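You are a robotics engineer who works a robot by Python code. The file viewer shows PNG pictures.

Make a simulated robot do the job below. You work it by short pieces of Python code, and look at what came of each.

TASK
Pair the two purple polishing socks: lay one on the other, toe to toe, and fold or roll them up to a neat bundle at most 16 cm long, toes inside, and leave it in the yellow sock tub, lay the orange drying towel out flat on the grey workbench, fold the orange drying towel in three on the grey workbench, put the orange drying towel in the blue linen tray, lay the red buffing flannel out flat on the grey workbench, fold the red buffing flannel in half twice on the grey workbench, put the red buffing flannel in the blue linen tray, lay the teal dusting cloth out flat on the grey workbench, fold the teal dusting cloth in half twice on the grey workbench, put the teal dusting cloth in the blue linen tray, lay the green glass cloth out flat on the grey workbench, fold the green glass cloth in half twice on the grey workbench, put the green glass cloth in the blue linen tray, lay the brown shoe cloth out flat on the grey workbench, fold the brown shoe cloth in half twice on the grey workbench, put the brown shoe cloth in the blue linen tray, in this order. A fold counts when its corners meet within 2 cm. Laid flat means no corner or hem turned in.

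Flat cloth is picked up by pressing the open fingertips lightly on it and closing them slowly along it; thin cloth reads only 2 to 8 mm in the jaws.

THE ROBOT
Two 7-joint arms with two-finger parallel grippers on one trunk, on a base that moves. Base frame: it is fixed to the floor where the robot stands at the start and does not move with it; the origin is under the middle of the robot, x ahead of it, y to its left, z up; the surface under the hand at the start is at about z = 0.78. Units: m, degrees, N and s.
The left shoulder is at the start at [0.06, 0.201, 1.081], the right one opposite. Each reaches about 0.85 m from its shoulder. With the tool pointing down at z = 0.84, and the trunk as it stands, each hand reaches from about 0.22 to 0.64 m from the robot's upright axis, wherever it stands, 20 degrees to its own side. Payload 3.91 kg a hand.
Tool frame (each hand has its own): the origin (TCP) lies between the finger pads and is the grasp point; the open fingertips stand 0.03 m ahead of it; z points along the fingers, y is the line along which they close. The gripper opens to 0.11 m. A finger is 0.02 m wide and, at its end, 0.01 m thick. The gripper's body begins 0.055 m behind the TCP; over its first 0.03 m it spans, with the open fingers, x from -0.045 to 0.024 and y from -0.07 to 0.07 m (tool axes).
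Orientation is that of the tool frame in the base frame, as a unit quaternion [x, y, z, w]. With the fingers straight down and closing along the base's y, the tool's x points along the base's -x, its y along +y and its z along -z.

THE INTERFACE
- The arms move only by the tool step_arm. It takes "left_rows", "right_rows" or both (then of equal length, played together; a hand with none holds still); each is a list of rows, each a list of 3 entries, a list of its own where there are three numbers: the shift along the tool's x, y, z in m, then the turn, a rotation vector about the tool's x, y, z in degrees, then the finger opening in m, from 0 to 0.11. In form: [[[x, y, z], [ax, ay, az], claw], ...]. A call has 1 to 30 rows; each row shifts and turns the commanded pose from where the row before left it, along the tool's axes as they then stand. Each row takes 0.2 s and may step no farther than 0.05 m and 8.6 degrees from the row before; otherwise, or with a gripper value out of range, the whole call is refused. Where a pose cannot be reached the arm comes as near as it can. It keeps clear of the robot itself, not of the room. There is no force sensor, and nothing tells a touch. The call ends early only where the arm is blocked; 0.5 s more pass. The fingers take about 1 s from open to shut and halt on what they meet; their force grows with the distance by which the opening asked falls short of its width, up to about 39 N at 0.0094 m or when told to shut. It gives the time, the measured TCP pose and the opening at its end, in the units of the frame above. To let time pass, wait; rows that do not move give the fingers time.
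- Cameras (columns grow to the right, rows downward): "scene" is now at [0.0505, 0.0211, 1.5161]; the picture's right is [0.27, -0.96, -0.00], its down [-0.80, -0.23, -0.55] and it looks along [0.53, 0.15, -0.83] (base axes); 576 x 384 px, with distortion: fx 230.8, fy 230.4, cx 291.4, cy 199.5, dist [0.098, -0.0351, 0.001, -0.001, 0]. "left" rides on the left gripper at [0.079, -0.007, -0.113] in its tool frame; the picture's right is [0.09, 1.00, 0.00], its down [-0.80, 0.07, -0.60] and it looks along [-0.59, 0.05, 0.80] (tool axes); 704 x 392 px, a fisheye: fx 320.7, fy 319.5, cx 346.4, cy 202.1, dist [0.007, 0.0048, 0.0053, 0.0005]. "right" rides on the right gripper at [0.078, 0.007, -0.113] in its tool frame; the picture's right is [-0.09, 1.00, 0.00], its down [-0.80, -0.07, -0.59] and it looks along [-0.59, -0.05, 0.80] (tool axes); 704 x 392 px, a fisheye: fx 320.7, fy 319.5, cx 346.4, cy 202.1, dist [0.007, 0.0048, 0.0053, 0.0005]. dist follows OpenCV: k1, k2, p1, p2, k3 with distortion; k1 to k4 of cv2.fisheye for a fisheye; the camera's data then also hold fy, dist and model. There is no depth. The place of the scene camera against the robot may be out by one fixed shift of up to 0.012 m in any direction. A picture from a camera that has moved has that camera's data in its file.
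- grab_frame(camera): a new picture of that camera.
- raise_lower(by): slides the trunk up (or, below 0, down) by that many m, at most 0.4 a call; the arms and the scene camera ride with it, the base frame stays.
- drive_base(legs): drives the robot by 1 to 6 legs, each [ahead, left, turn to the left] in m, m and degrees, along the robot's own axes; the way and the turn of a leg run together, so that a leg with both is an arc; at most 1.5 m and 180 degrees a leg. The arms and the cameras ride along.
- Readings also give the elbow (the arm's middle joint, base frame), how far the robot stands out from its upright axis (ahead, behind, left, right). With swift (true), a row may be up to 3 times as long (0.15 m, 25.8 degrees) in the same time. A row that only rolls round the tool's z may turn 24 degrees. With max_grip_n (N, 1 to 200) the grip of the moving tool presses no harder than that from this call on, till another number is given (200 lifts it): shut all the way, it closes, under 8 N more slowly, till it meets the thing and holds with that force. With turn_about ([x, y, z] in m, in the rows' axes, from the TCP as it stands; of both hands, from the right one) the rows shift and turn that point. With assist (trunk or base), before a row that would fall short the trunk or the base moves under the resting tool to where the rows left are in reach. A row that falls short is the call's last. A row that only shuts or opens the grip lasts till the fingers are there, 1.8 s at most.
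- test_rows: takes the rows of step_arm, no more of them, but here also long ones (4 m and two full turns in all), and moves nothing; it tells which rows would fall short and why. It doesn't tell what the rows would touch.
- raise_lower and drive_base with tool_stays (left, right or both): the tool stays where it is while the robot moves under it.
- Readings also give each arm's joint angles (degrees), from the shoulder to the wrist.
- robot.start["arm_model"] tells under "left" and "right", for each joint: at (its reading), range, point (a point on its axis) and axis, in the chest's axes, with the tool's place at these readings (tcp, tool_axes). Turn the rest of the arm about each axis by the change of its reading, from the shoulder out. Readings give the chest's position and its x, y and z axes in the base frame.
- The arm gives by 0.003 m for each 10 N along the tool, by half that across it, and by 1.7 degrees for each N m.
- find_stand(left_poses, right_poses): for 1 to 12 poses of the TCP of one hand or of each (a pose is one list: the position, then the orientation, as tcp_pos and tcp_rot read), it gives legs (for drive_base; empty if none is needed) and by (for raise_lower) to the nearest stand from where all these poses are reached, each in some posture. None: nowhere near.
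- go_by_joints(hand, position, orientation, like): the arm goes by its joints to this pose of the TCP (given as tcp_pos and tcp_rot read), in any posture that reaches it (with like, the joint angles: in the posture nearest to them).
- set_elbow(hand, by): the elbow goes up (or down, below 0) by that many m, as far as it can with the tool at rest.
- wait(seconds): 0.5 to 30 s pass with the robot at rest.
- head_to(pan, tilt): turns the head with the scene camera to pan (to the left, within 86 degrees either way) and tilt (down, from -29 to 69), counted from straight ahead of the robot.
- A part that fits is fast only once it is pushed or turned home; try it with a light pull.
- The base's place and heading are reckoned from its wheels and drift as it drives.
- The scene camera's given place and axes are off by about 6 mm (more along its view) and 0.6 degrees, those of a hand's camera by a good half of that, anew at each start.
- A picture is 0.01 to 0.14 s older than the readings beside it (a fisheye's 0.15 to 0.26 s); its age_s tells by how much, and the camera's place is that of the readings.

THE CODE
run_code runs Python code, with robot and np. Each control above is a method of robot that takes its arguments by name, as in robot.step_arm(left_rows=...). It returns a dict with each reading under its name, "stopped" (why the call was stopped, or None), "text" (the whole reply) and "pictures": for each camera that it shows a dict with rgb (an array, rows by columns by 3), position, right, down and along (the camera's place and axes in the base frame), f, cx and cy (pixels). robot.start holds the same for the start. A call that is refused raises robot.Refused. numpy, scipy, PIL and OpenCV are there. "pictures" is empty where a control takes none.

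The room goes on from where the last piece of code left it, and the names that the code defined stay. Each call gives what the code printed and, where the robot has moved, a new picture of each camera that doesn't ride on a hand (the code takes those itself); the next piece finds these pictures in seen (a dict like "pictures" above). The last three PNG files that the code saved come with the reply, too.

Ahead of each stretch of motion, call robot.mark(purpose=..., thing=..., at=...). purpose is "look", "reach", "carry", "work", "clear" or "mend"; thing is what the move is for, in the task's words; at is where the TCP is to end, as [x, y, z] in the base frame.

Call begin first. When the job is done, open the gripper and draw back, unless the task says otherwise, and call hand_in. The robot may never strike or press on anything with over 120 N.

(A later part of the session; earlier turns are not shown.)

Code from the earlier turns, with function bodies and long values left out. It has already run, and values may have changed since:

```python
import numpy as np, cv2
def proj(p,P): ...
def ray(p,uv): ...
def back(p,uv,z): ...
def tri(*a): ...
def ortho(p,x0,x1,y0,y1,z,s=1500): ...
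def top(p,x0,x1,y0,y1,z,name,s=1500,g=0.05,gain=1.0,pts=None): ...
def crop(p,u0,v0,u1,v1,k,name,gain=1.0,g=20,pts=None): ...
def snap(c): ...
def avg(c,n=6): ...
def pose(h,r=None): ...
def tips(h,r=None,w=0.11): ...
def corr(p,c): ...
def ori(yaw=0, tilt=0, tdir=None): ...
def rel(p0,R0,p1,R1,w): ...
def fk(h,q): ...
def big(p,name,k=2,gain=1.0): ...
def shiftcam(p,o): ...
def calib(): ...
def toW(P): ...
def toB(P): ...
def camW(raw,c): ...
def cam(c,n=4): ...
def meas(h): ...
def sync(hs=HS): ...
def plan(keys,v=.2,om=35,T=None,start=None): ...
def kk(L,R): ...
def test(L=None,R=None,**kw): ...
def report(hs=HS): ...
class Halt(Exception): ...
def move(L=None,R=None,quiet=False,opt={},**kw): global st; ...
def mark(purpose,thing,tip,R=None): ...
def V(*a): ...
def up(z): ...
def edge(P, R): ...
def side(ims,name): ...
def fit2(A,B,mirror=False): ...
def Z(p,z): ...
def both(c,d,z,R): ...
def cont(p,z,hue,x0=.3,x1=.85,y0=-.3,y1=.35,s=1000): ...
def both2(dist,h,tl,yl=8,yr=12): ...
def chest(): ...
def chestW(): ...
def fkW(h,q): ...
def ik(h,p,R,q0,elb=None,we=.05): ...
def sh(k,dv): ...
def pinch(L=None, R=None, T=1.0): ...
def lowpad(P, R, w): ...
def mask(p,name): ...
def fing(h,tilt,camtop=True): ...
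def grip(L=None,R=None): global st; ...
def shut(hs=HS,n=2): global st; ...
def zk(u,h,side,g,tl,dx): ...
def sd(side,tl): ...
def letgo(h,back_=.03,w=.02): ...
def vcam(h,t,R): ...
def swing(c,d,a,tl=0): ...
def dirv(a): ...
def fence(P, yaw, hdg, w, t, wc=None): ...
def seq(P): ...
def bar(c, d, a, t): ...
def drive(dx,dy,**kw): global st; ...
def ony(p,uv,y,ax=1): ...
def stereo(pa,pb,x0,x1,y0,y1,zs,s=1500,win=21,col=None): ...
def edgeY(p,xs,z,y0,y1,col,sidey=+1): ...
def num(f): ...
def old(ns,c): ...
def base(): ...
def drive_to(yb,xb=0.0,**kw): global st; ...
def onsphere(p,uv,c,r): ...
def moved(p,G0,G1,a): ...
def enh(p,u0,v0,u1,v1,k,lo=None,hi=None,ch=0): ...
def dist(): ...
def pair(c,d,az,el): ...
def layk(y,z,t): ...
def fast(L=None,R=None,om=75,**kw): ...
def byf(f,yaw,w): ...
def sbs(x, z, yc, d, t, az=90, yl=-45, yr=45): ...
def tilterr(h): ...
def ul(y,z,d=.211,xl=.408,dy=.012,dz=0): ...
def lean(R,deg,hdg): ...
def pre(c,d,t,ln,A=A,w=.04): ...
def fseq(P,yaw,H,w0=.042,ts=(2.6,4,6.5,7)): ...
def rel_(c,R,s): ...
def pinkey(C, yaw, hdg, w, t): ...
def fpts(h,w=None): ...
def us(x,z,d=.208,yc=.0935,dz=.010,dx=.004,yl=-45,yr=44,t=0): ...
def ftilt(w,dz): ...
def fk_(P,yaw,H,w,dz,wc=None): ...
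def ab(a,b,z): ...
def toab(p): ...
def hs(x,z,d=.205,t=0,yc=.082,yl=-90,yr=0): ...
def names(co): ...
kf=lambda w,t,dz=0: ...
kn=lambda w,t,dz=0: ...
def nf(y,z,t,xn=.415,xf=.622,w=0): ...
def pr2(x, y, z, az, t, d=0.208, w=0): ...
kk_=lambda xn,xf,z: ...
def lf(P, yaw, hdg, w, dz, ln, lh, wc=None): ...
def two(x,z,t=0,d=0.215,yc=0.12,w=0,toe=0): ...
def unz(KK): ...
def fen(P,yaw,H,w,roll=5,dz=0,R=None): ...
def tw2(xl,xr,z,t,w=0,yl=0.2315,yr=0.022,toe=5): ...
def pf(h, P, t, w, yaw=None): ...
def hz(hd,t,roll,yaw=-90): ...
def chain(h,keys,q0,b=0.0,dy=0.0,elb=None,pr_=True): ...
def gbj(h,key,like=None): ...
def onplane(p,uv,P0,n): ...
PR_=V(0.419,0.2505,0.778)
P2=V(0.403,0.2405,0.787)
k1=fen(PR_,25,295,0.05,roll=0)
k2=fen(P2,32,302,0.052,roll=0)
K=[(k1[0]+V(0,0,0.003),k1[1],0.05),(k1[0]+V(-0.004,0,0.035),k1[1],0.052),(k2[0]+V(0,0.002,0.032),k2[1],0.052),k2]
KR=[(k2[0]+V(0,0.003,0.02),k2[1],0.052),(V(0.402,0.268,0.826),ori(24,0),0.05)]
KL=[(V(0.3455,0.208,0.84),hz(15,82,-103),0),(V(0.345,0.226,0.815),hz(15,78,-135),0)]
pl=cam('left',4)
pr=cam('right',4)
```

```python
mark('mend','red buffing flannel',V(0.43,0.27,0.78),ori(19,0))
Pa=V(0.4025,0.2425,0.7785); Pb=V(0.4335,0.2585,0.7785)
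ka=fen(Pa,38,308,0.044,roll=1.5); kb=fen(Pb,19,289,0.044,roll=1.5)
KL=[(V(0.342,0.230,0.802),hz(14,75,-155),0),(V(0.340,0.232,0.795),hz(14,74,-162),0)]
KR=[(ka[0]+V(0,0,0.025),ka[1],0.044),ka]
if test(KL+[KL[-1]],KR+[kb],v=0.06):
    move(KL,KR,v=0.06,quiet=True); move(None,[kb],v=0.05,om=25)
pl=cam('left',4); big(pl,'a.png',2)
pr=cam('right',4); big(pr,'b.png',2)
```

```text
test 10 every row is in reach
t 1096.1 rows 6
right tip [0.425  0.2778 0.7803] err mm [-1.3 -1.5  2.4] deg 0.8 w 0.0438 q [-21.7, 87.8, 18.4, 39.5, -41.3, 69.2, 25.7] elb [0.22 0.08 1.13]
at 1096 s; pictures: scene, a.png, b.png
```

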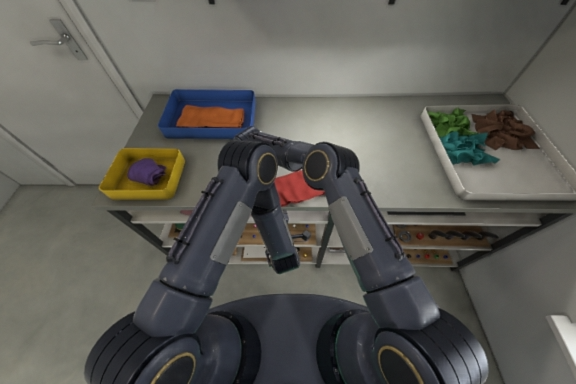

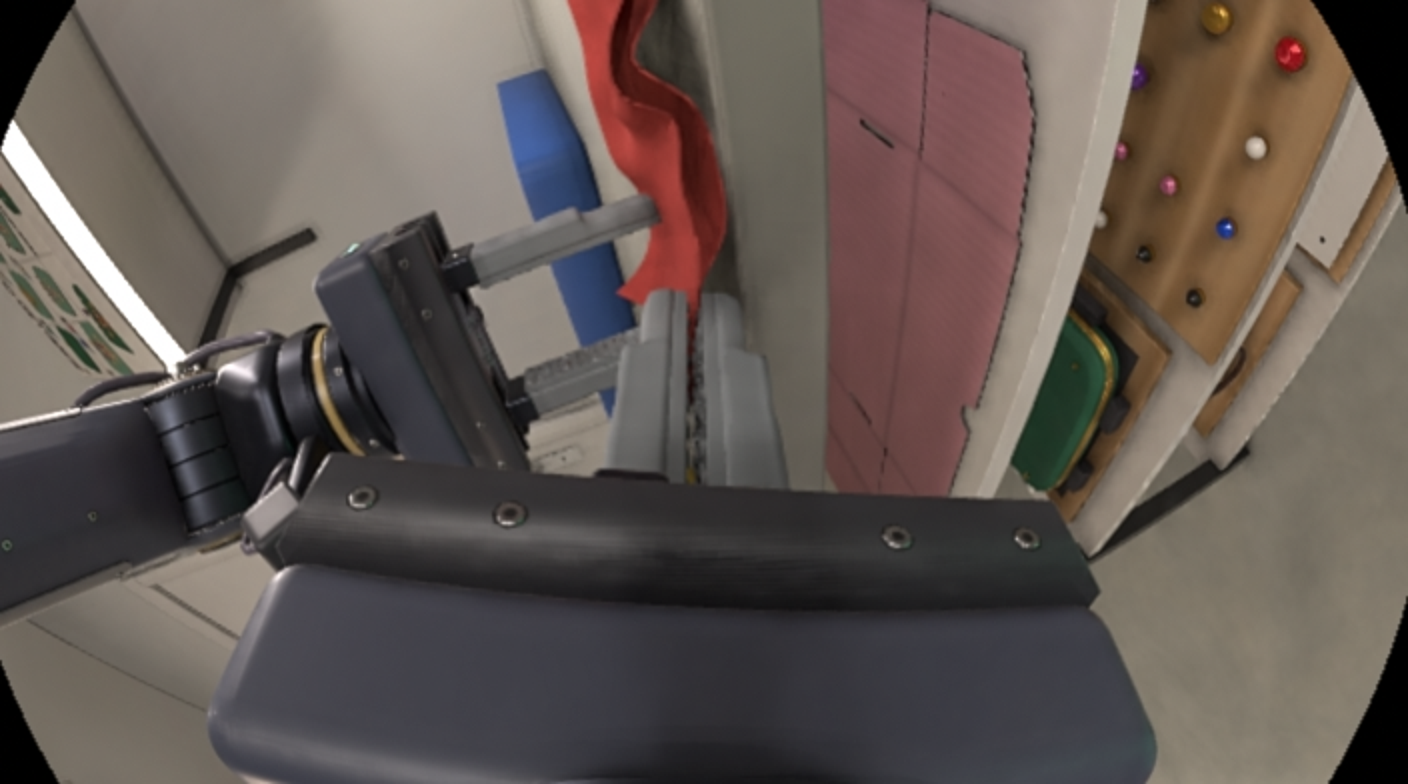

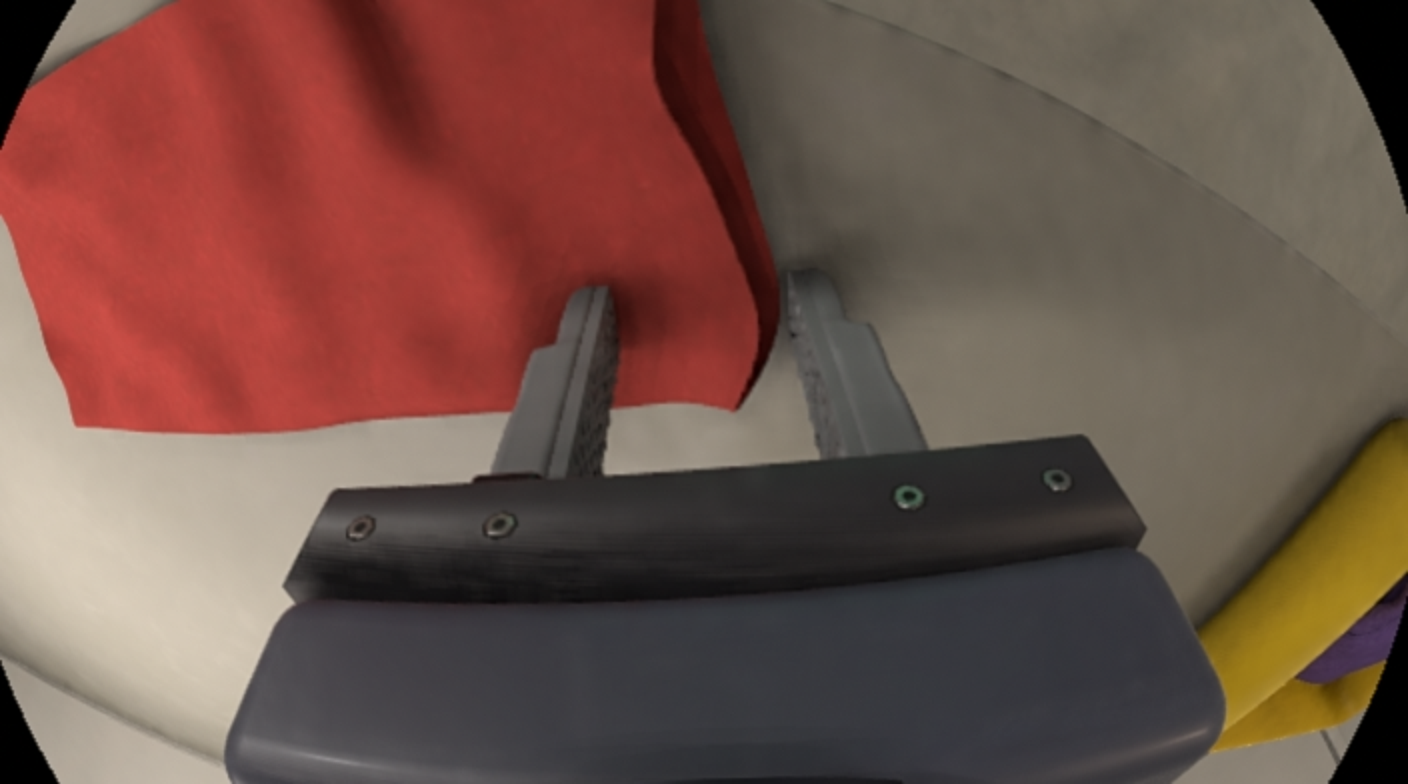

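```python
Pb=V(0.4335,0.2585,0.7778)
move(None,[fen(Pb,19,289,0.03,roll=1.5),fen(Pb,19,289,0.015,roll=1.5),fen(Pb,19,289,0,roll=1.5,dz=0.002)],T=[0.5,0.5,0.8])
pl=cam('left',4); crop(pl,230,0,400,200,5,'a.png',gain=1.4)
pr=cam('right',4); crop(pr,220,0,460,230,5,'b.png',gain=1.5)
```

```text
t 1098.6 rows 11
right tip [0.4335 0.2579 0.7809] err mm [-0.  -0.6  1.1] deg 0.4 w 0.0024 q [-19.7, 86.1, 17.9, 41.7, -41.4, 67.8, 25.0] elb [0.22 0.07 1.14]
at 1099 s; pictures: scene, a.png, b.png
```

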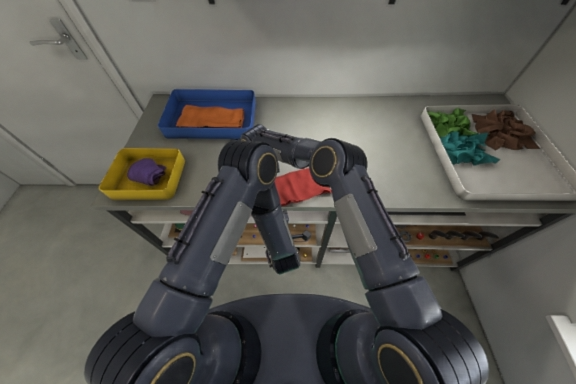

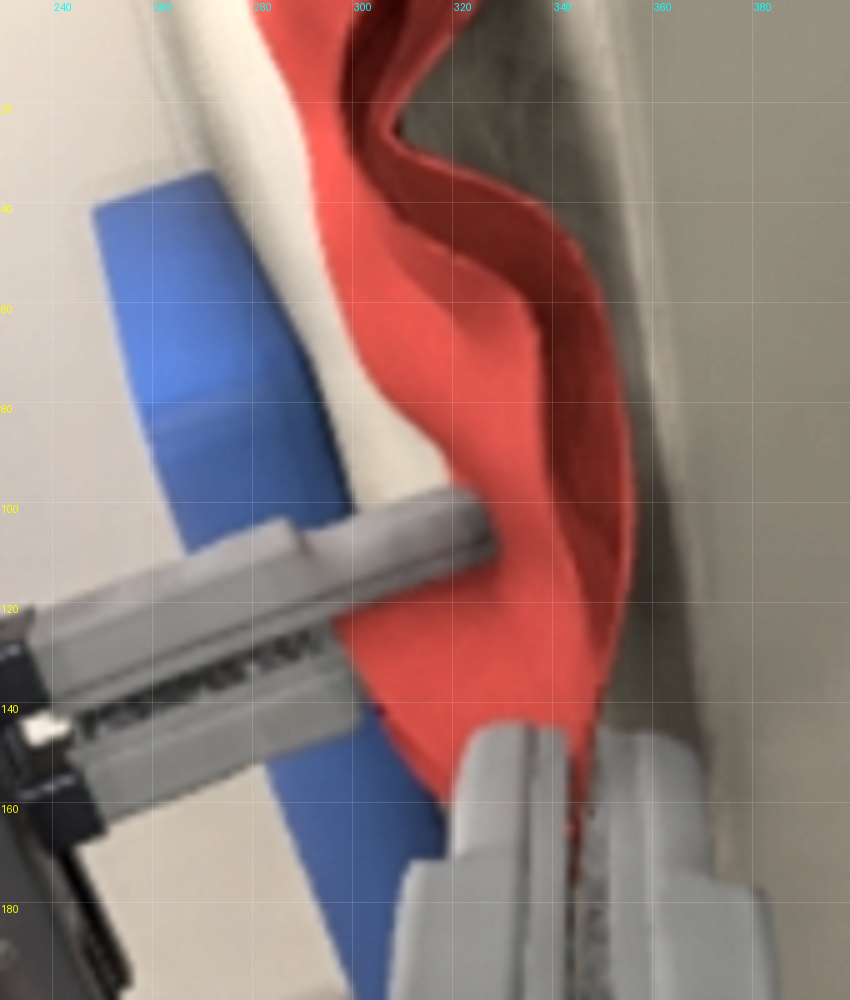

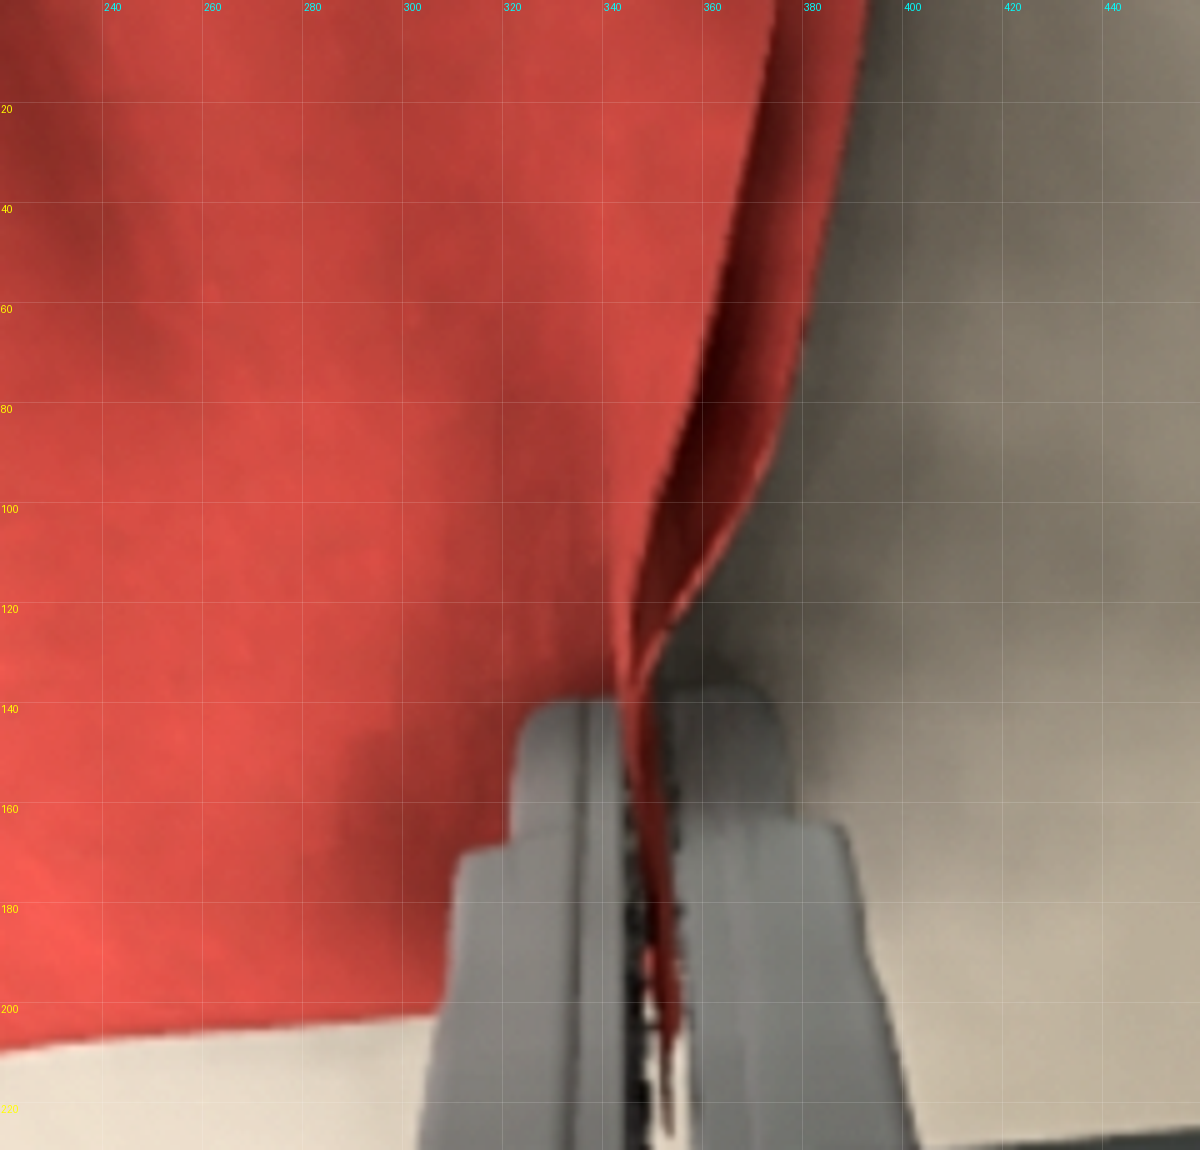

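```python
ps=cam('scene',8)
i1=top(ps,0.33,0.56,-0.05,0.18,0.786,None,s=3000,g=0.02,gain=1.2); i2=top(pr,0.33,0.56,-0.05,0.30,0.786,None,s=3000,g=0.02,gain=1.3)
side([i1,i2],'a.png'); big(pl,'b.png',2)
```

```text
at 1099 s; pictures: a.png, b.png
```

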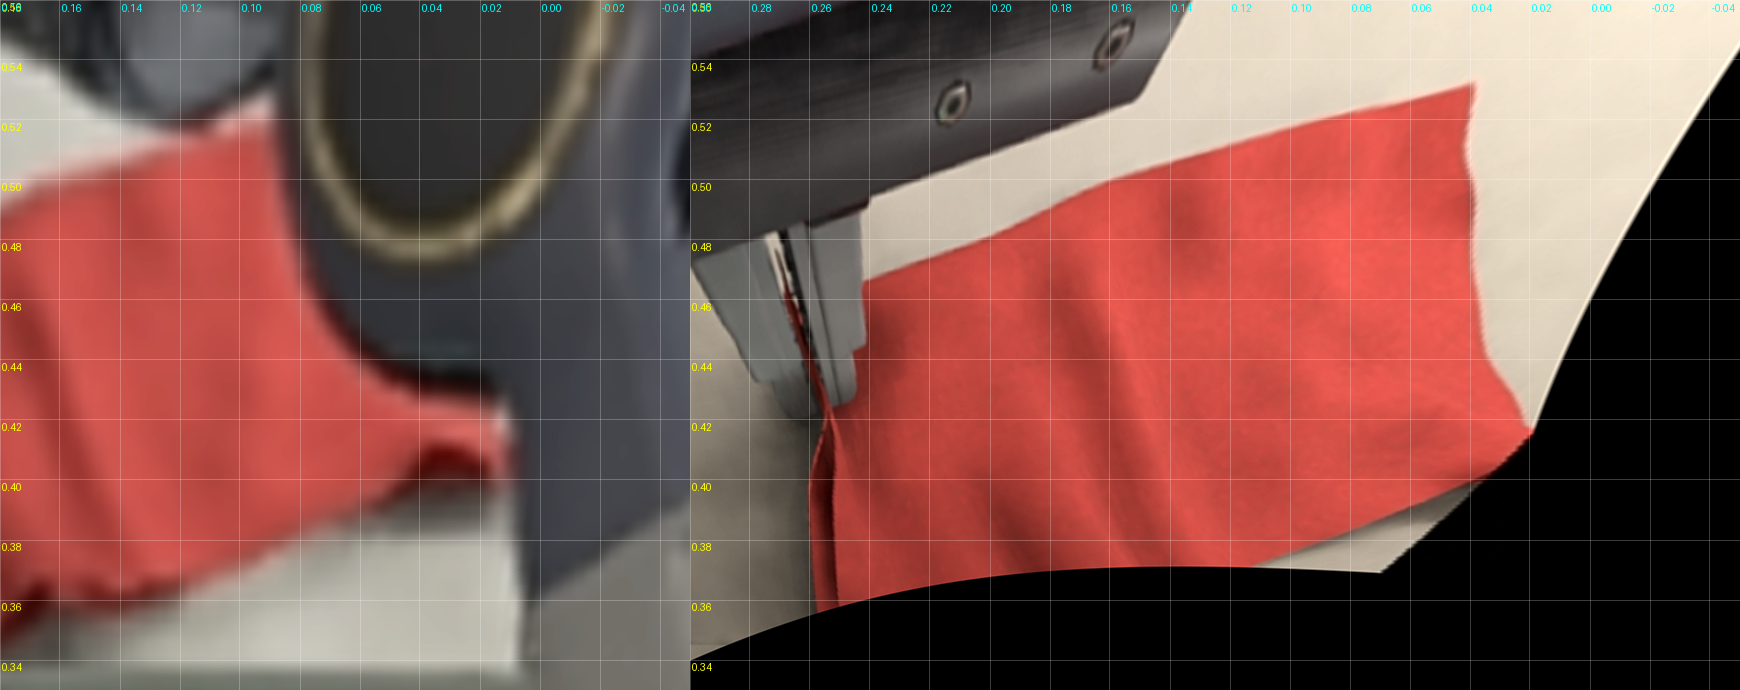

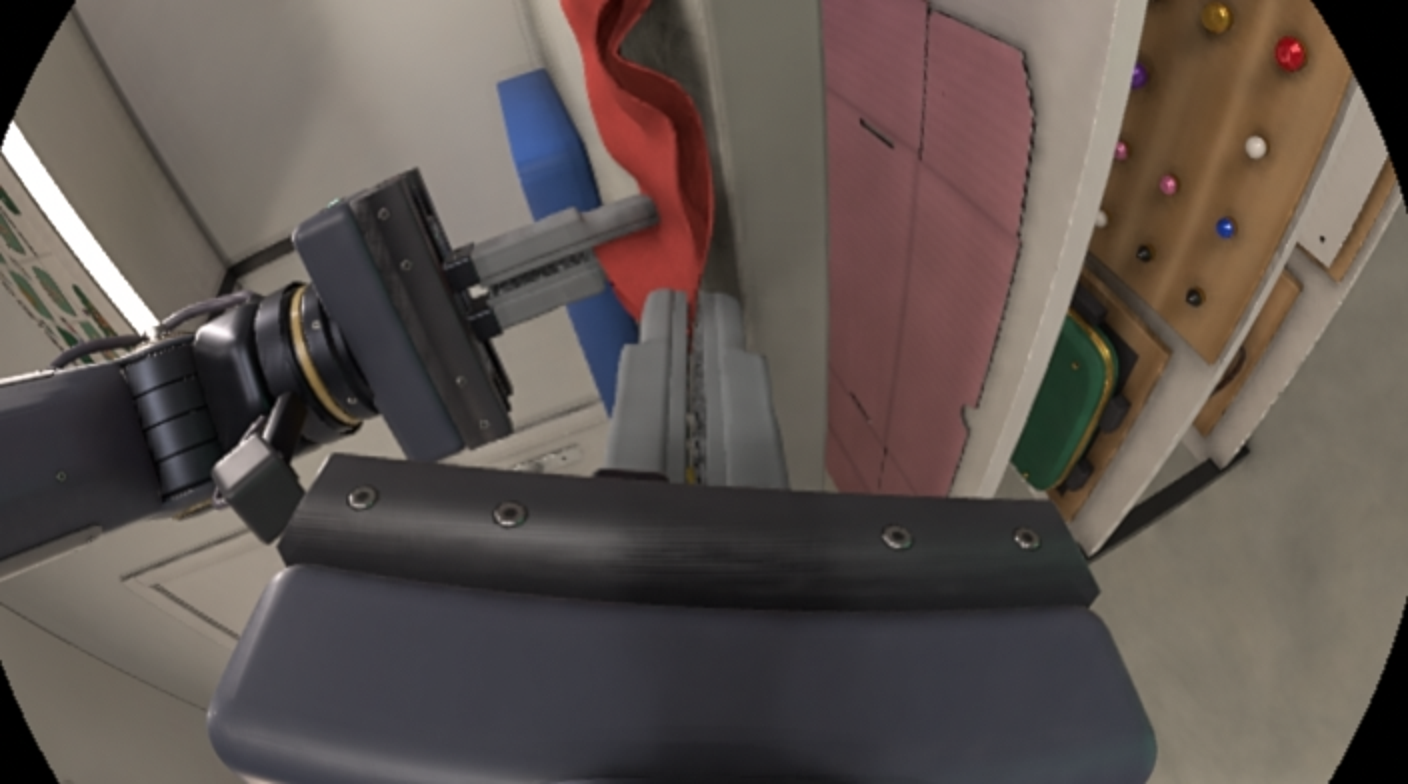

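```python
def boxlow(k):
    P,R,w=k; out=[]
    for x in (-0.045,0.024):
        for y in (-0.07,0.07):
            for z in (-0.085,-0.115): out.append(P+R.apply([x,y,z]))
    out=np.array(out); lo=out[out[:,2]<0.785]
    return (round(lo[:,0].max(),3) if len(lo) else None, round(out[:,2].min(),3))
Mh=V(0.361,0.134,0); uu=dirv(106); vv=dirv(16)
def f2(th,kz,roll,tl,hd=15,t=76,z0=0.785):
    c,s=np.cos(np.radians(th)),np.sin(np.radians(th))
    L=(Mh+uu*0.117*c+vv*0.012+V(0,0,z0+0.117*s*kz),hz(hd,t,roll-180),0)
    R=(Mh+uu*0.099*c+vv*0.104+V(0,0,z0+0.099*s*kz),ori(17,tl,107),0)
    return L,R
KK=[f2(25,0.9,35,0),f2(55,0.9,60,4),f2(90,0.86,90,15),f2(120,0.78,115,28),f2(148,0.68,135,38,hd=13)]
KL,KR=unz(KK)
for k in KL+[f2(175,0.6,150,45,hd=11,z0=0.792)[0]]: print(k[0].round(3),boxlow(k))
if test(KL,KR,v=0.1):
    mark('work','red buffing flannel',KL[-1][0],KL[-1][1]); move(KL,KR,v=0.1)
pl=cam('left',4); big(pl,'a.png',2)
pr=cam('right',4); big(pr,'b.png',2)
top(pr,0.33,0.56,-0.05,0.22,0.783,'c.png',s=3500,g=0.02,gain=1.3)
```

```text
[0.343 0.239 0.83 ] (np.float64(0.242), np.float64(0.781))
[0.354 0.202 0.871] (None, np.float64(0.838))
[0.373 0.137 0.886] (None, np.float64(0.883))
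[0.389 0.081 0.864] (None, np.float64(0.835))
[0.4   0.042 0.827] (np.float64(0.311), np.float64(0.783))
[0.405 0.025 0.798] (np.float64(0.329), np.float64(0.748))
test 18 every row is in reach
t 1103.4 rows 18
left tip [0.3987 0.0432 0.8262] err mm [-1.2  1.3 -1. ] deg 0.3 w 0.0022 q [-52.6, 91.3, -7.5, 78.5, 71.6, -70.6, -71.9] elb [0.11 0.12 1.16]
right tip [0.4856 0.0815 0.8196] err mm [ 1.4 -0.5 -1.1] deg 0.3 w 0.0023 q [13.6, 83.0, 36.8, 32.2, -21.4, 80.3, -13.0] elb [ 0.23 -0.12  1.09]
at 1103 s; pictures: scene, a.png, b.png, c.png
```

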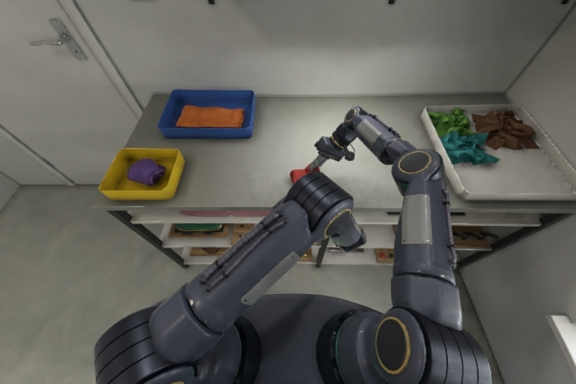

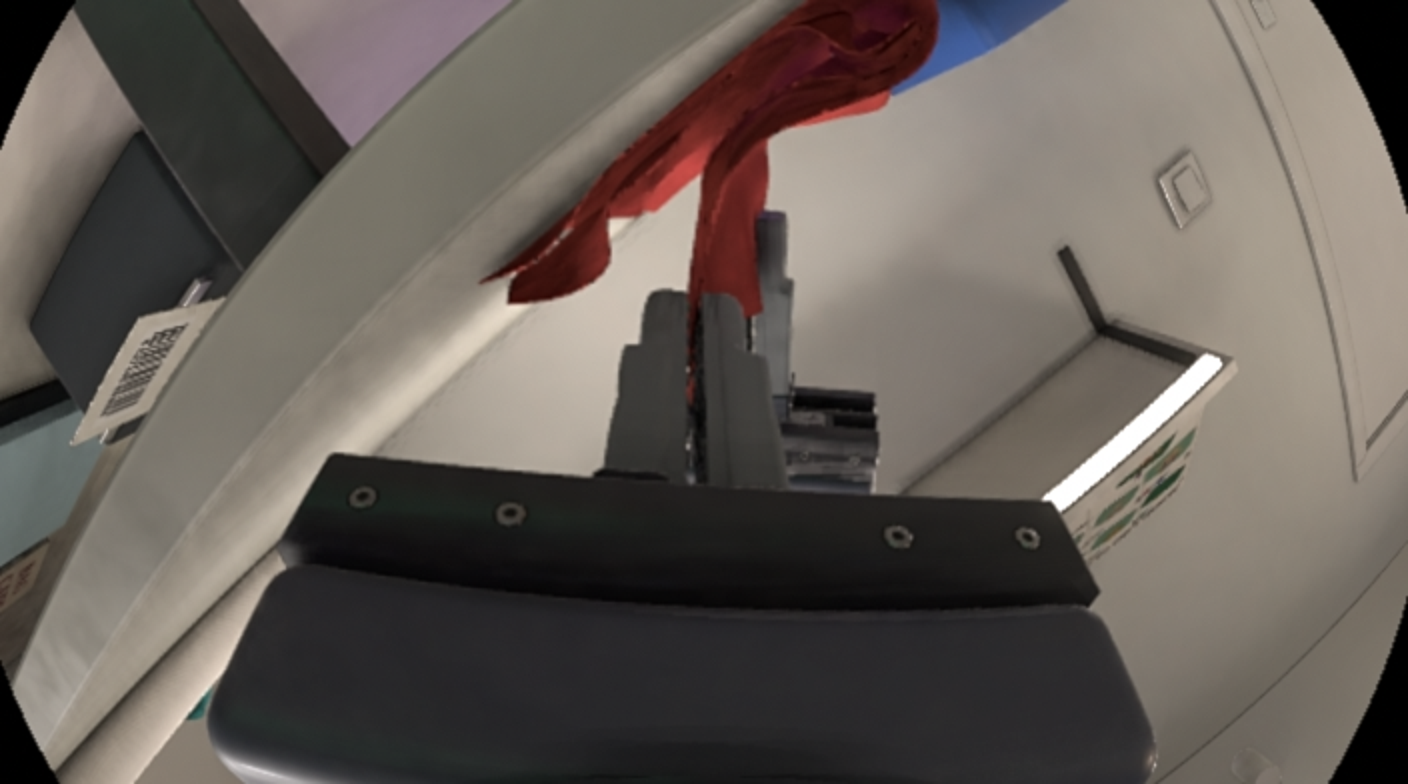

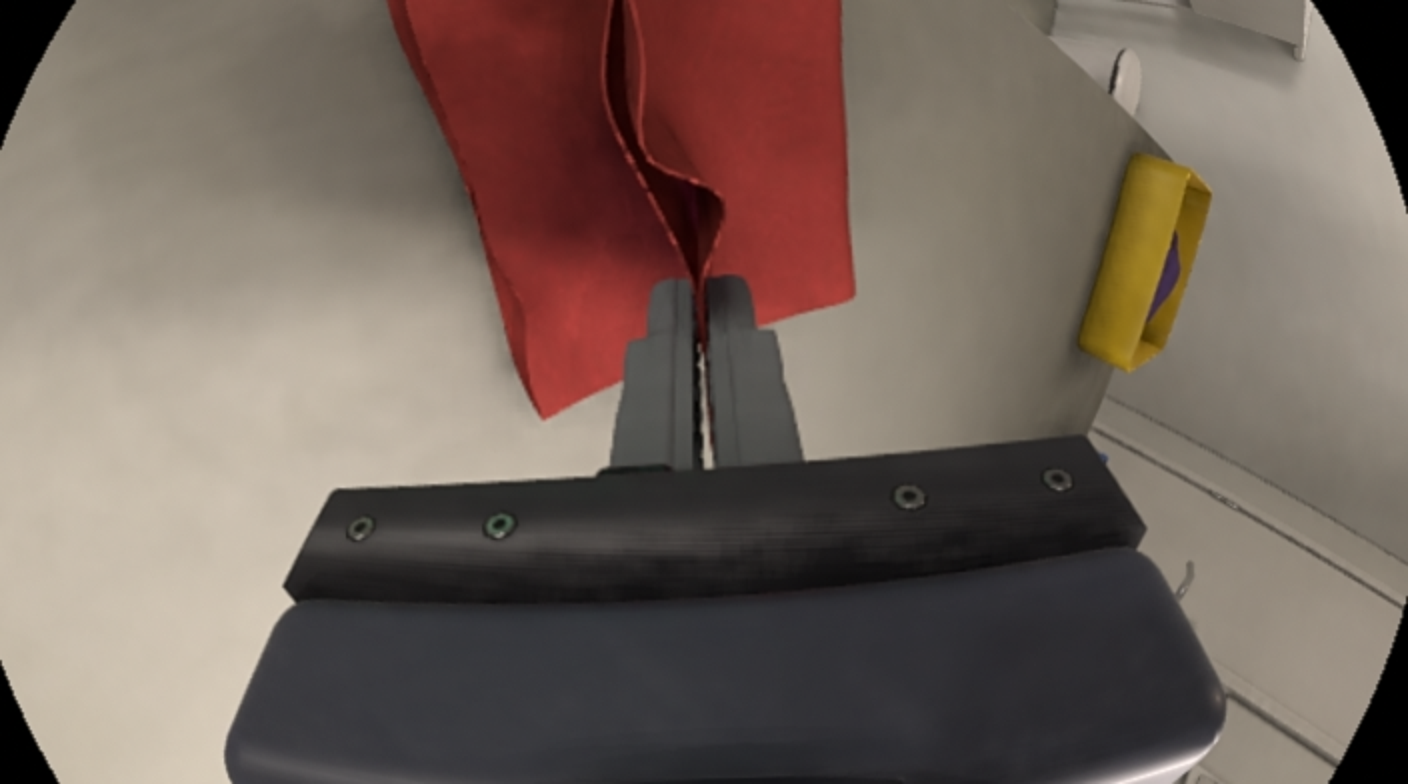

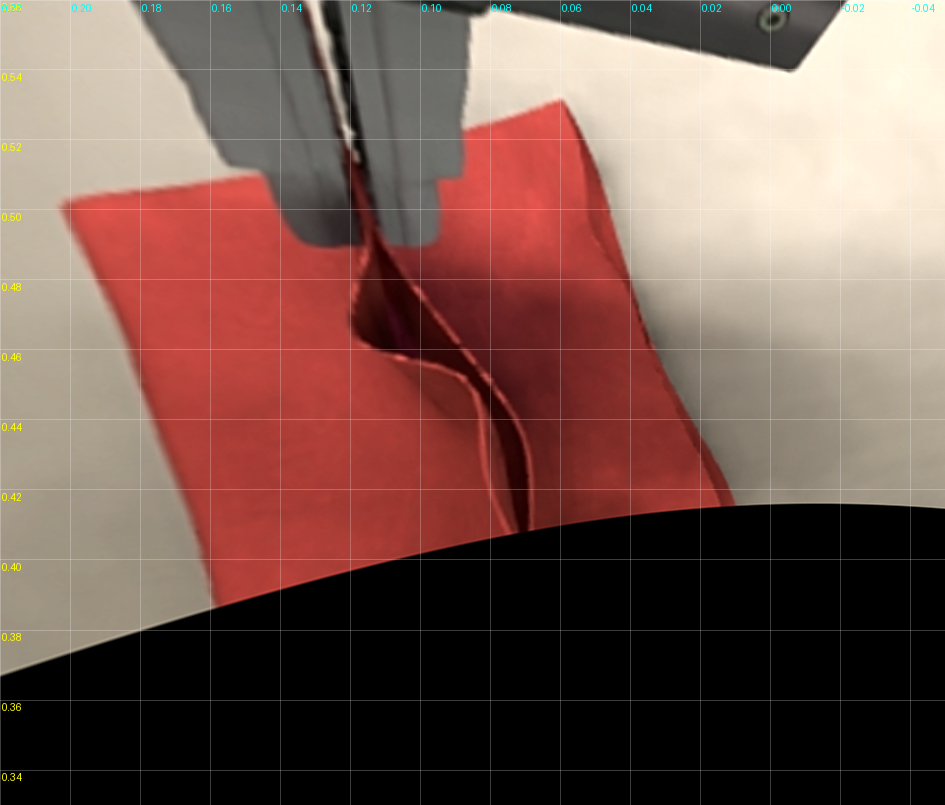

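```python
KL=[(V(0.404,0.029,0.812),hz(12,76,-36),0),(V(0.405,0.0235,0.799),hz(11,76,-28),0)]
KR=[(V(0.488,0.079,0.81),ori(18,42,108),0),(V(0.490,0.077,0.799),ori(18,46,108),0)]
print(boxlow(KL[-1]))
if test(KL,KR,v=0.05): move(KL,KR,v=0.05)
pl=cam('left',4); big(pl,'a.png',2)
pr=cam('right',4); big(pr,'b.png',2)
top(pr,0.33,0.56,-0.05,0.22,0.787,'c.png',s=3500,g=0.02,gain=1.3)
```

```text
(np.float64(0.328), np.float64(0.749))
test 5 every row is in reach
t 1104.9 rows 5
left tip [0.4052 0.0249 0.7992] err mm [0.2 1.4 0.2] deg 0.2 w 0.0022 q [-53.1, 96.8, -9.2, 72.1, 72.0, -68.6, -89.7] elb [0.11 0.1  1.13]
right tip [0.4906 0.0754 0.7986] err mm [ 0.6 -1.6 -0.4] deg 0.5 w 0.0024 q [9.4, 96.4, 39.7, 4.4, -17.9, 96.4, -22.7] elb [ 0.24 -0.07  1.02]
at 1105 s; pictures: scene, a.png, b.png, c.png
```

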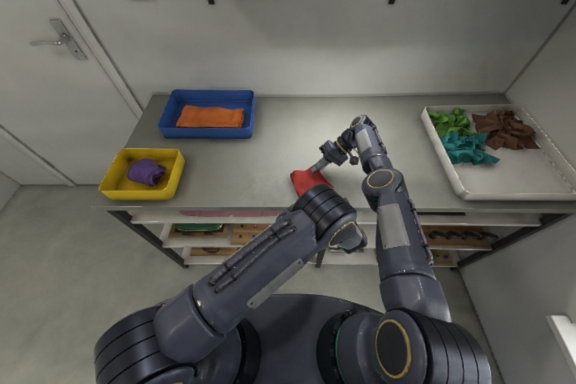

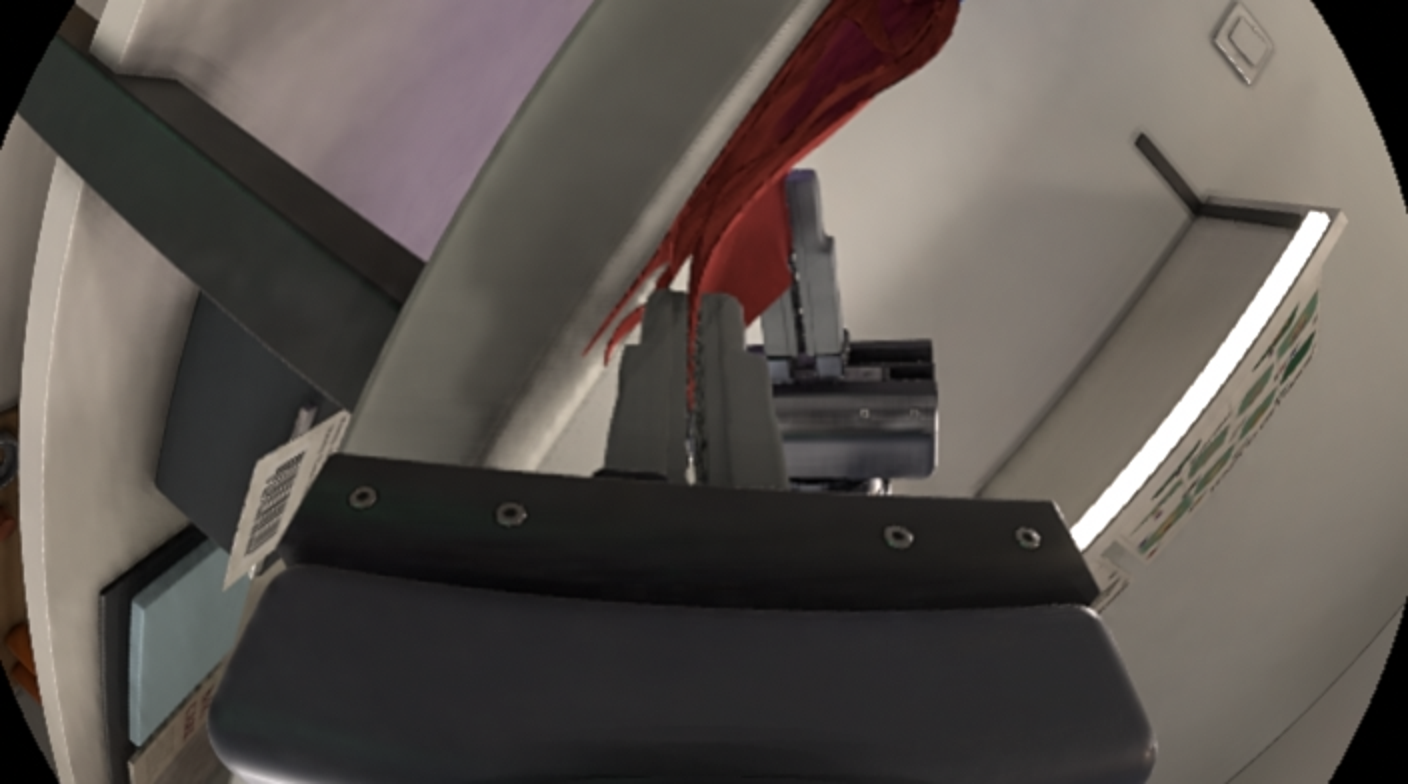

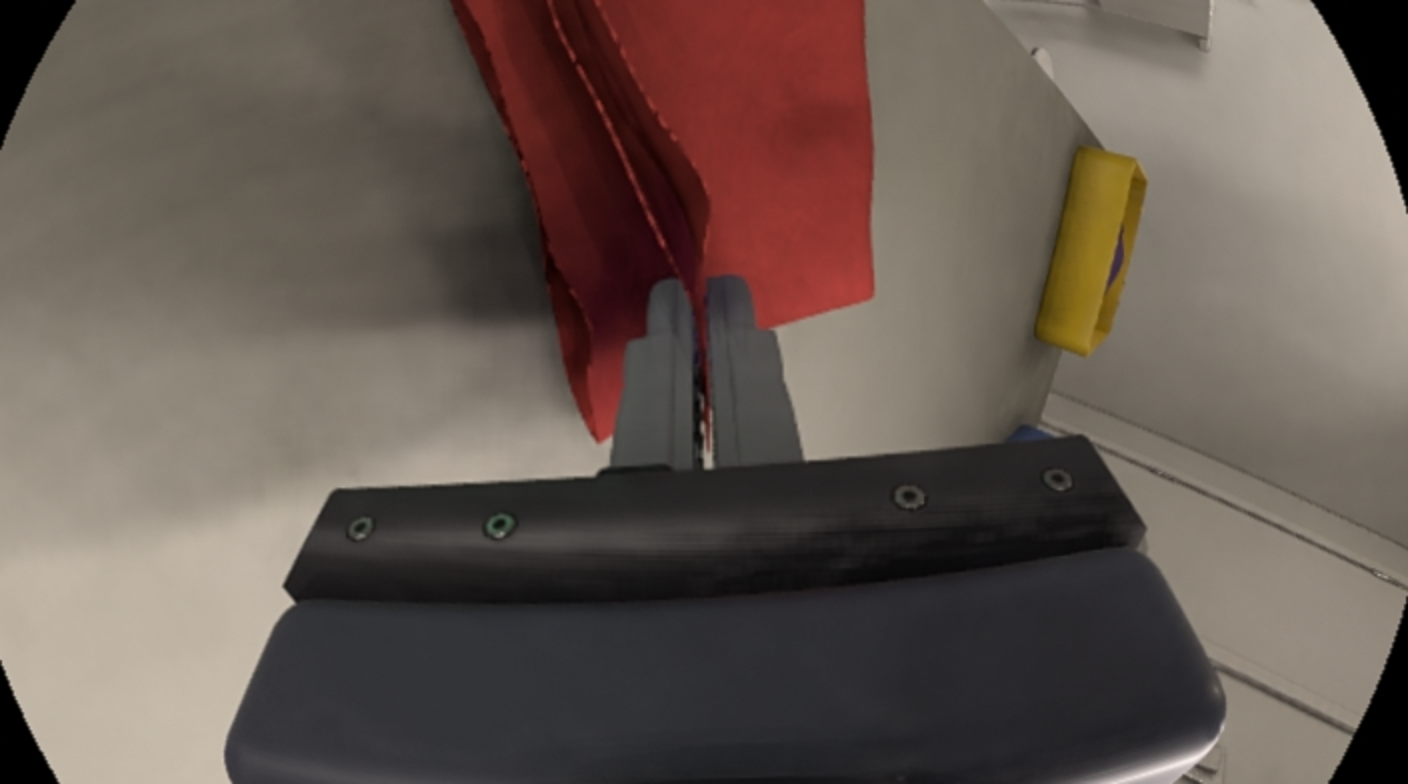

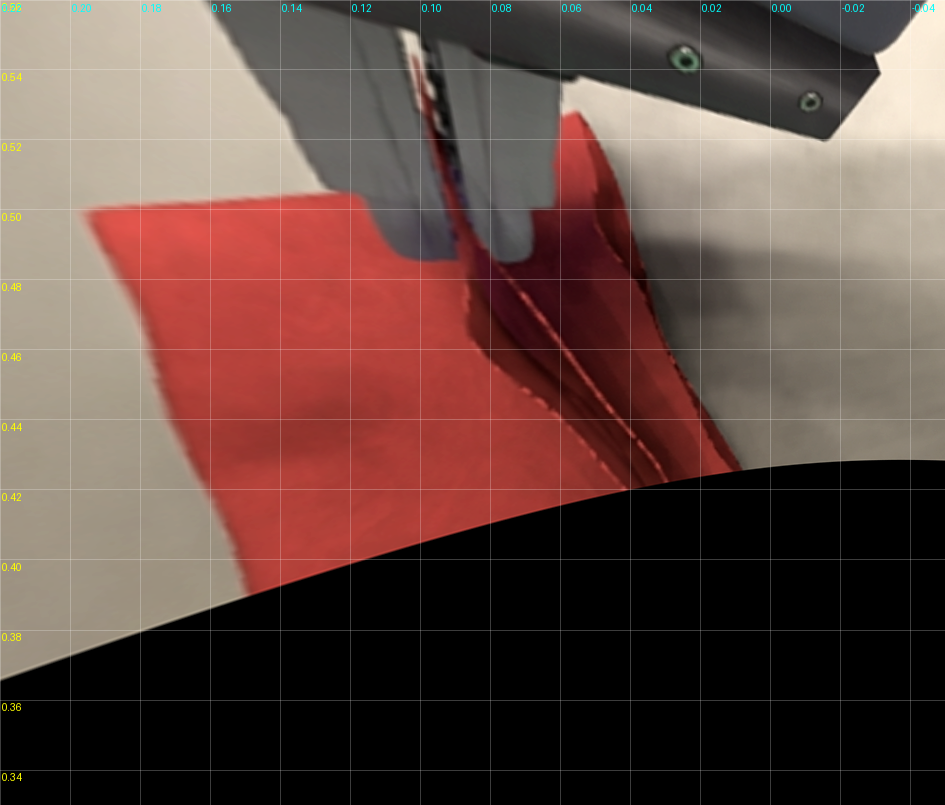

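```python
KR=[(V(0.490,0.068,0.802),ori(18,44,108),0.018),(V(0.491,0.045,0.805),ori(18,41,108),0.022),(V(0.488,0.015,0.815),ori(20,34,108),0.022),(V(0.475,-0.015,0.84),ori(55,20,115),0.04),(V(0.455,-0.005,0.84),ori(100,12,105),0.06)]
if test(None,KR,v=0.09,om=50):
    mark('clear','red buffing flannel',KR[-1][0],KR[-1][1]); move(None,KR,v=0.09,om=50)
pl=cam('left',4); crop(pl,260,0,500,220,4,'a.png',gain=1.6)
pr=cam('right',4); big(pr,'b.png',2)
top(pr,0.33,0.56,-0.05,0.22,0.787,'c.png',s=3500,g=0.02,gain=1.3)
```

```text
test 19 every row is in reach
t 1109.0 rows 19
right tip [ 0.4559 -0.0048  0.8403] err mm [0.9 0.2 0.3] deg 0.2 w 0.0602 q [19.2, 66.1, 37.2, 60.7, -45.7, 69.4, -79.4] elb [ 0.2  -0.17  1.18]
at 1109 s; pictures: scene, a.png, b.png, c.png
```

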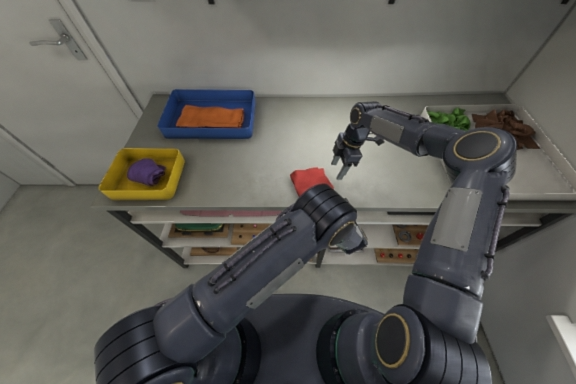

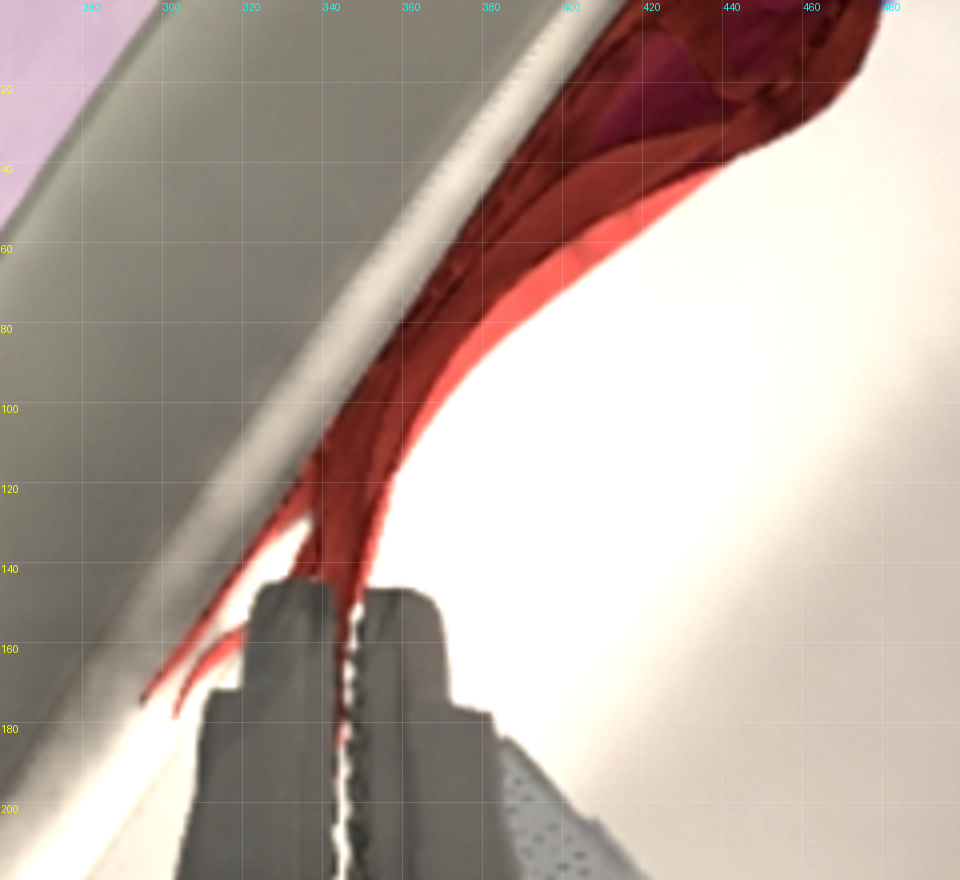

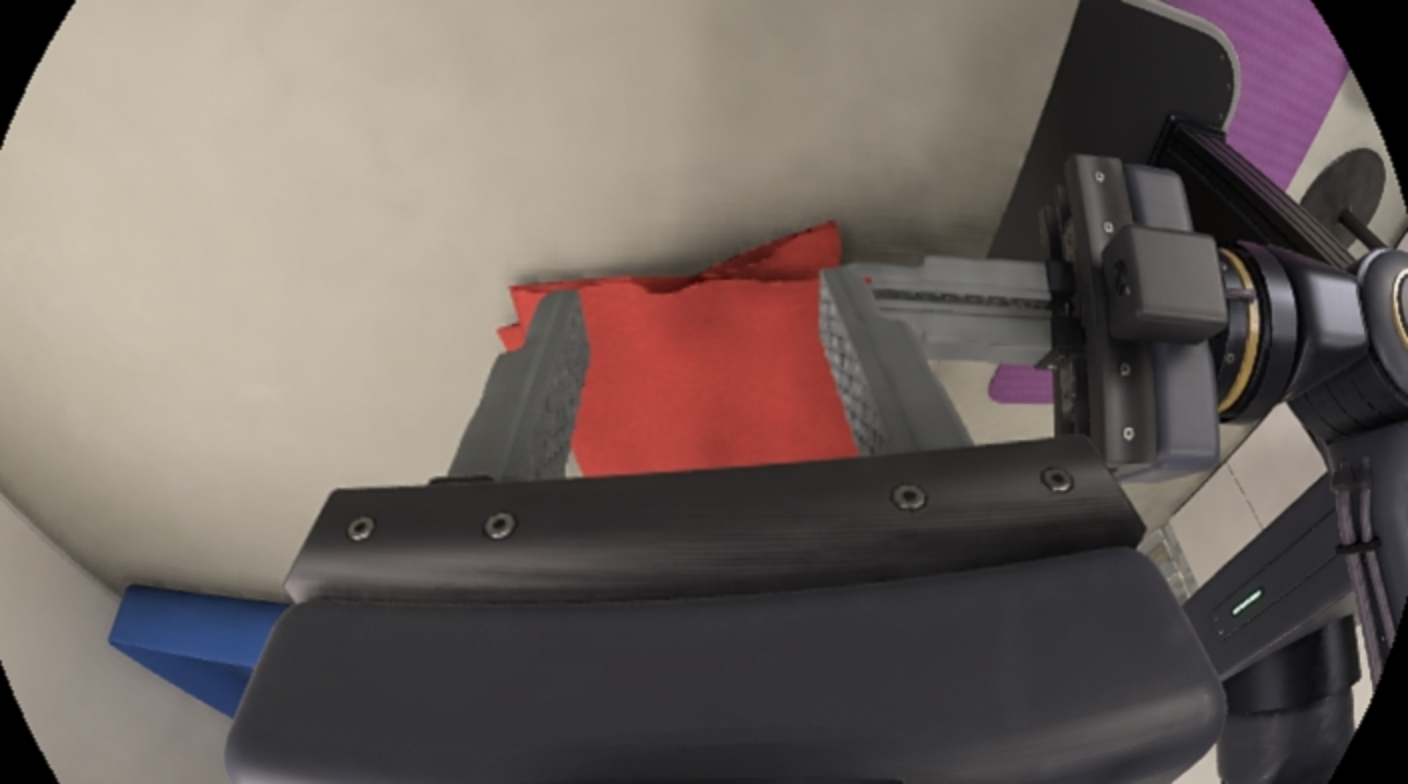

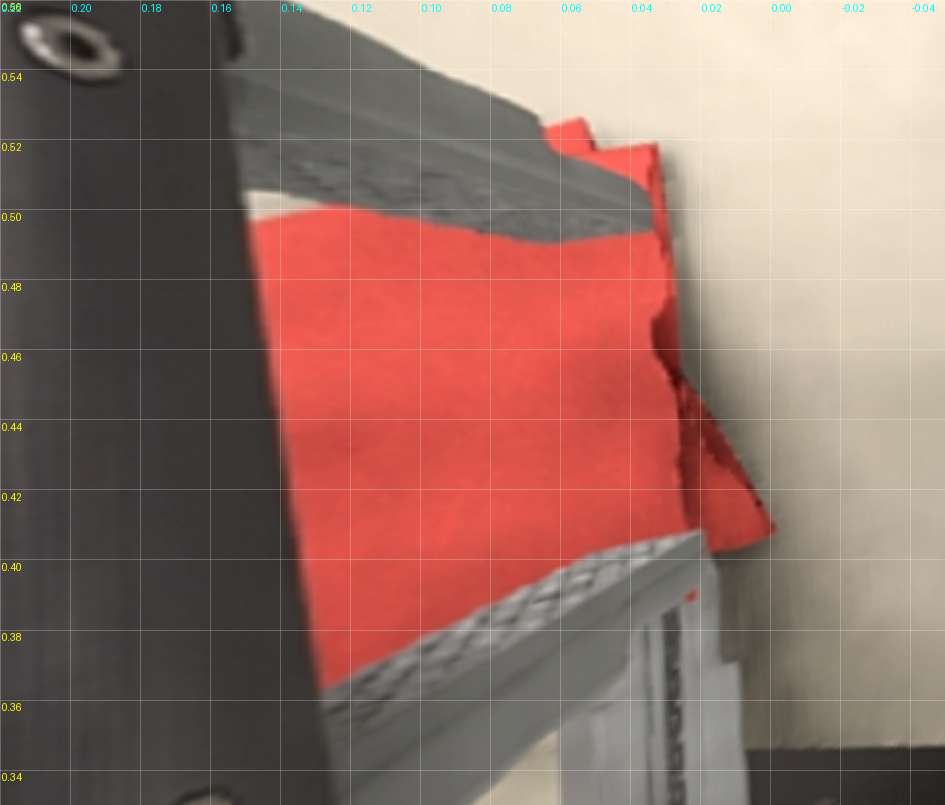

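```python
print('B',tri((pl,(294.5,176)),(pr,(417.5,111))))
print('T',tri((pl,(303.5,179)),(pr,(417.5,111))))
print('BL',tri((pl,(344.5,186)),(pr,(434,140.5))))
crop(pr,380,95,480,185,10,'a.png',gain=1.3)
print(meas('left')[0], np.round(proj(pr,meas('left')[0]),1))
```

```text
B (array([0.4055, 0.0023, 0.7815]), [0.0002, 0.0002])
T (array([0.4073, 0.0015, 0.7857]), [0.0014, 0.0014])
BL (array([0.397 , 0.0138, 0.8042]), [0.0028, 0.0028])
[0.4041 0.0242 0.7993] [417.9 151. ]
at 1109 s; pictures: a.png
```

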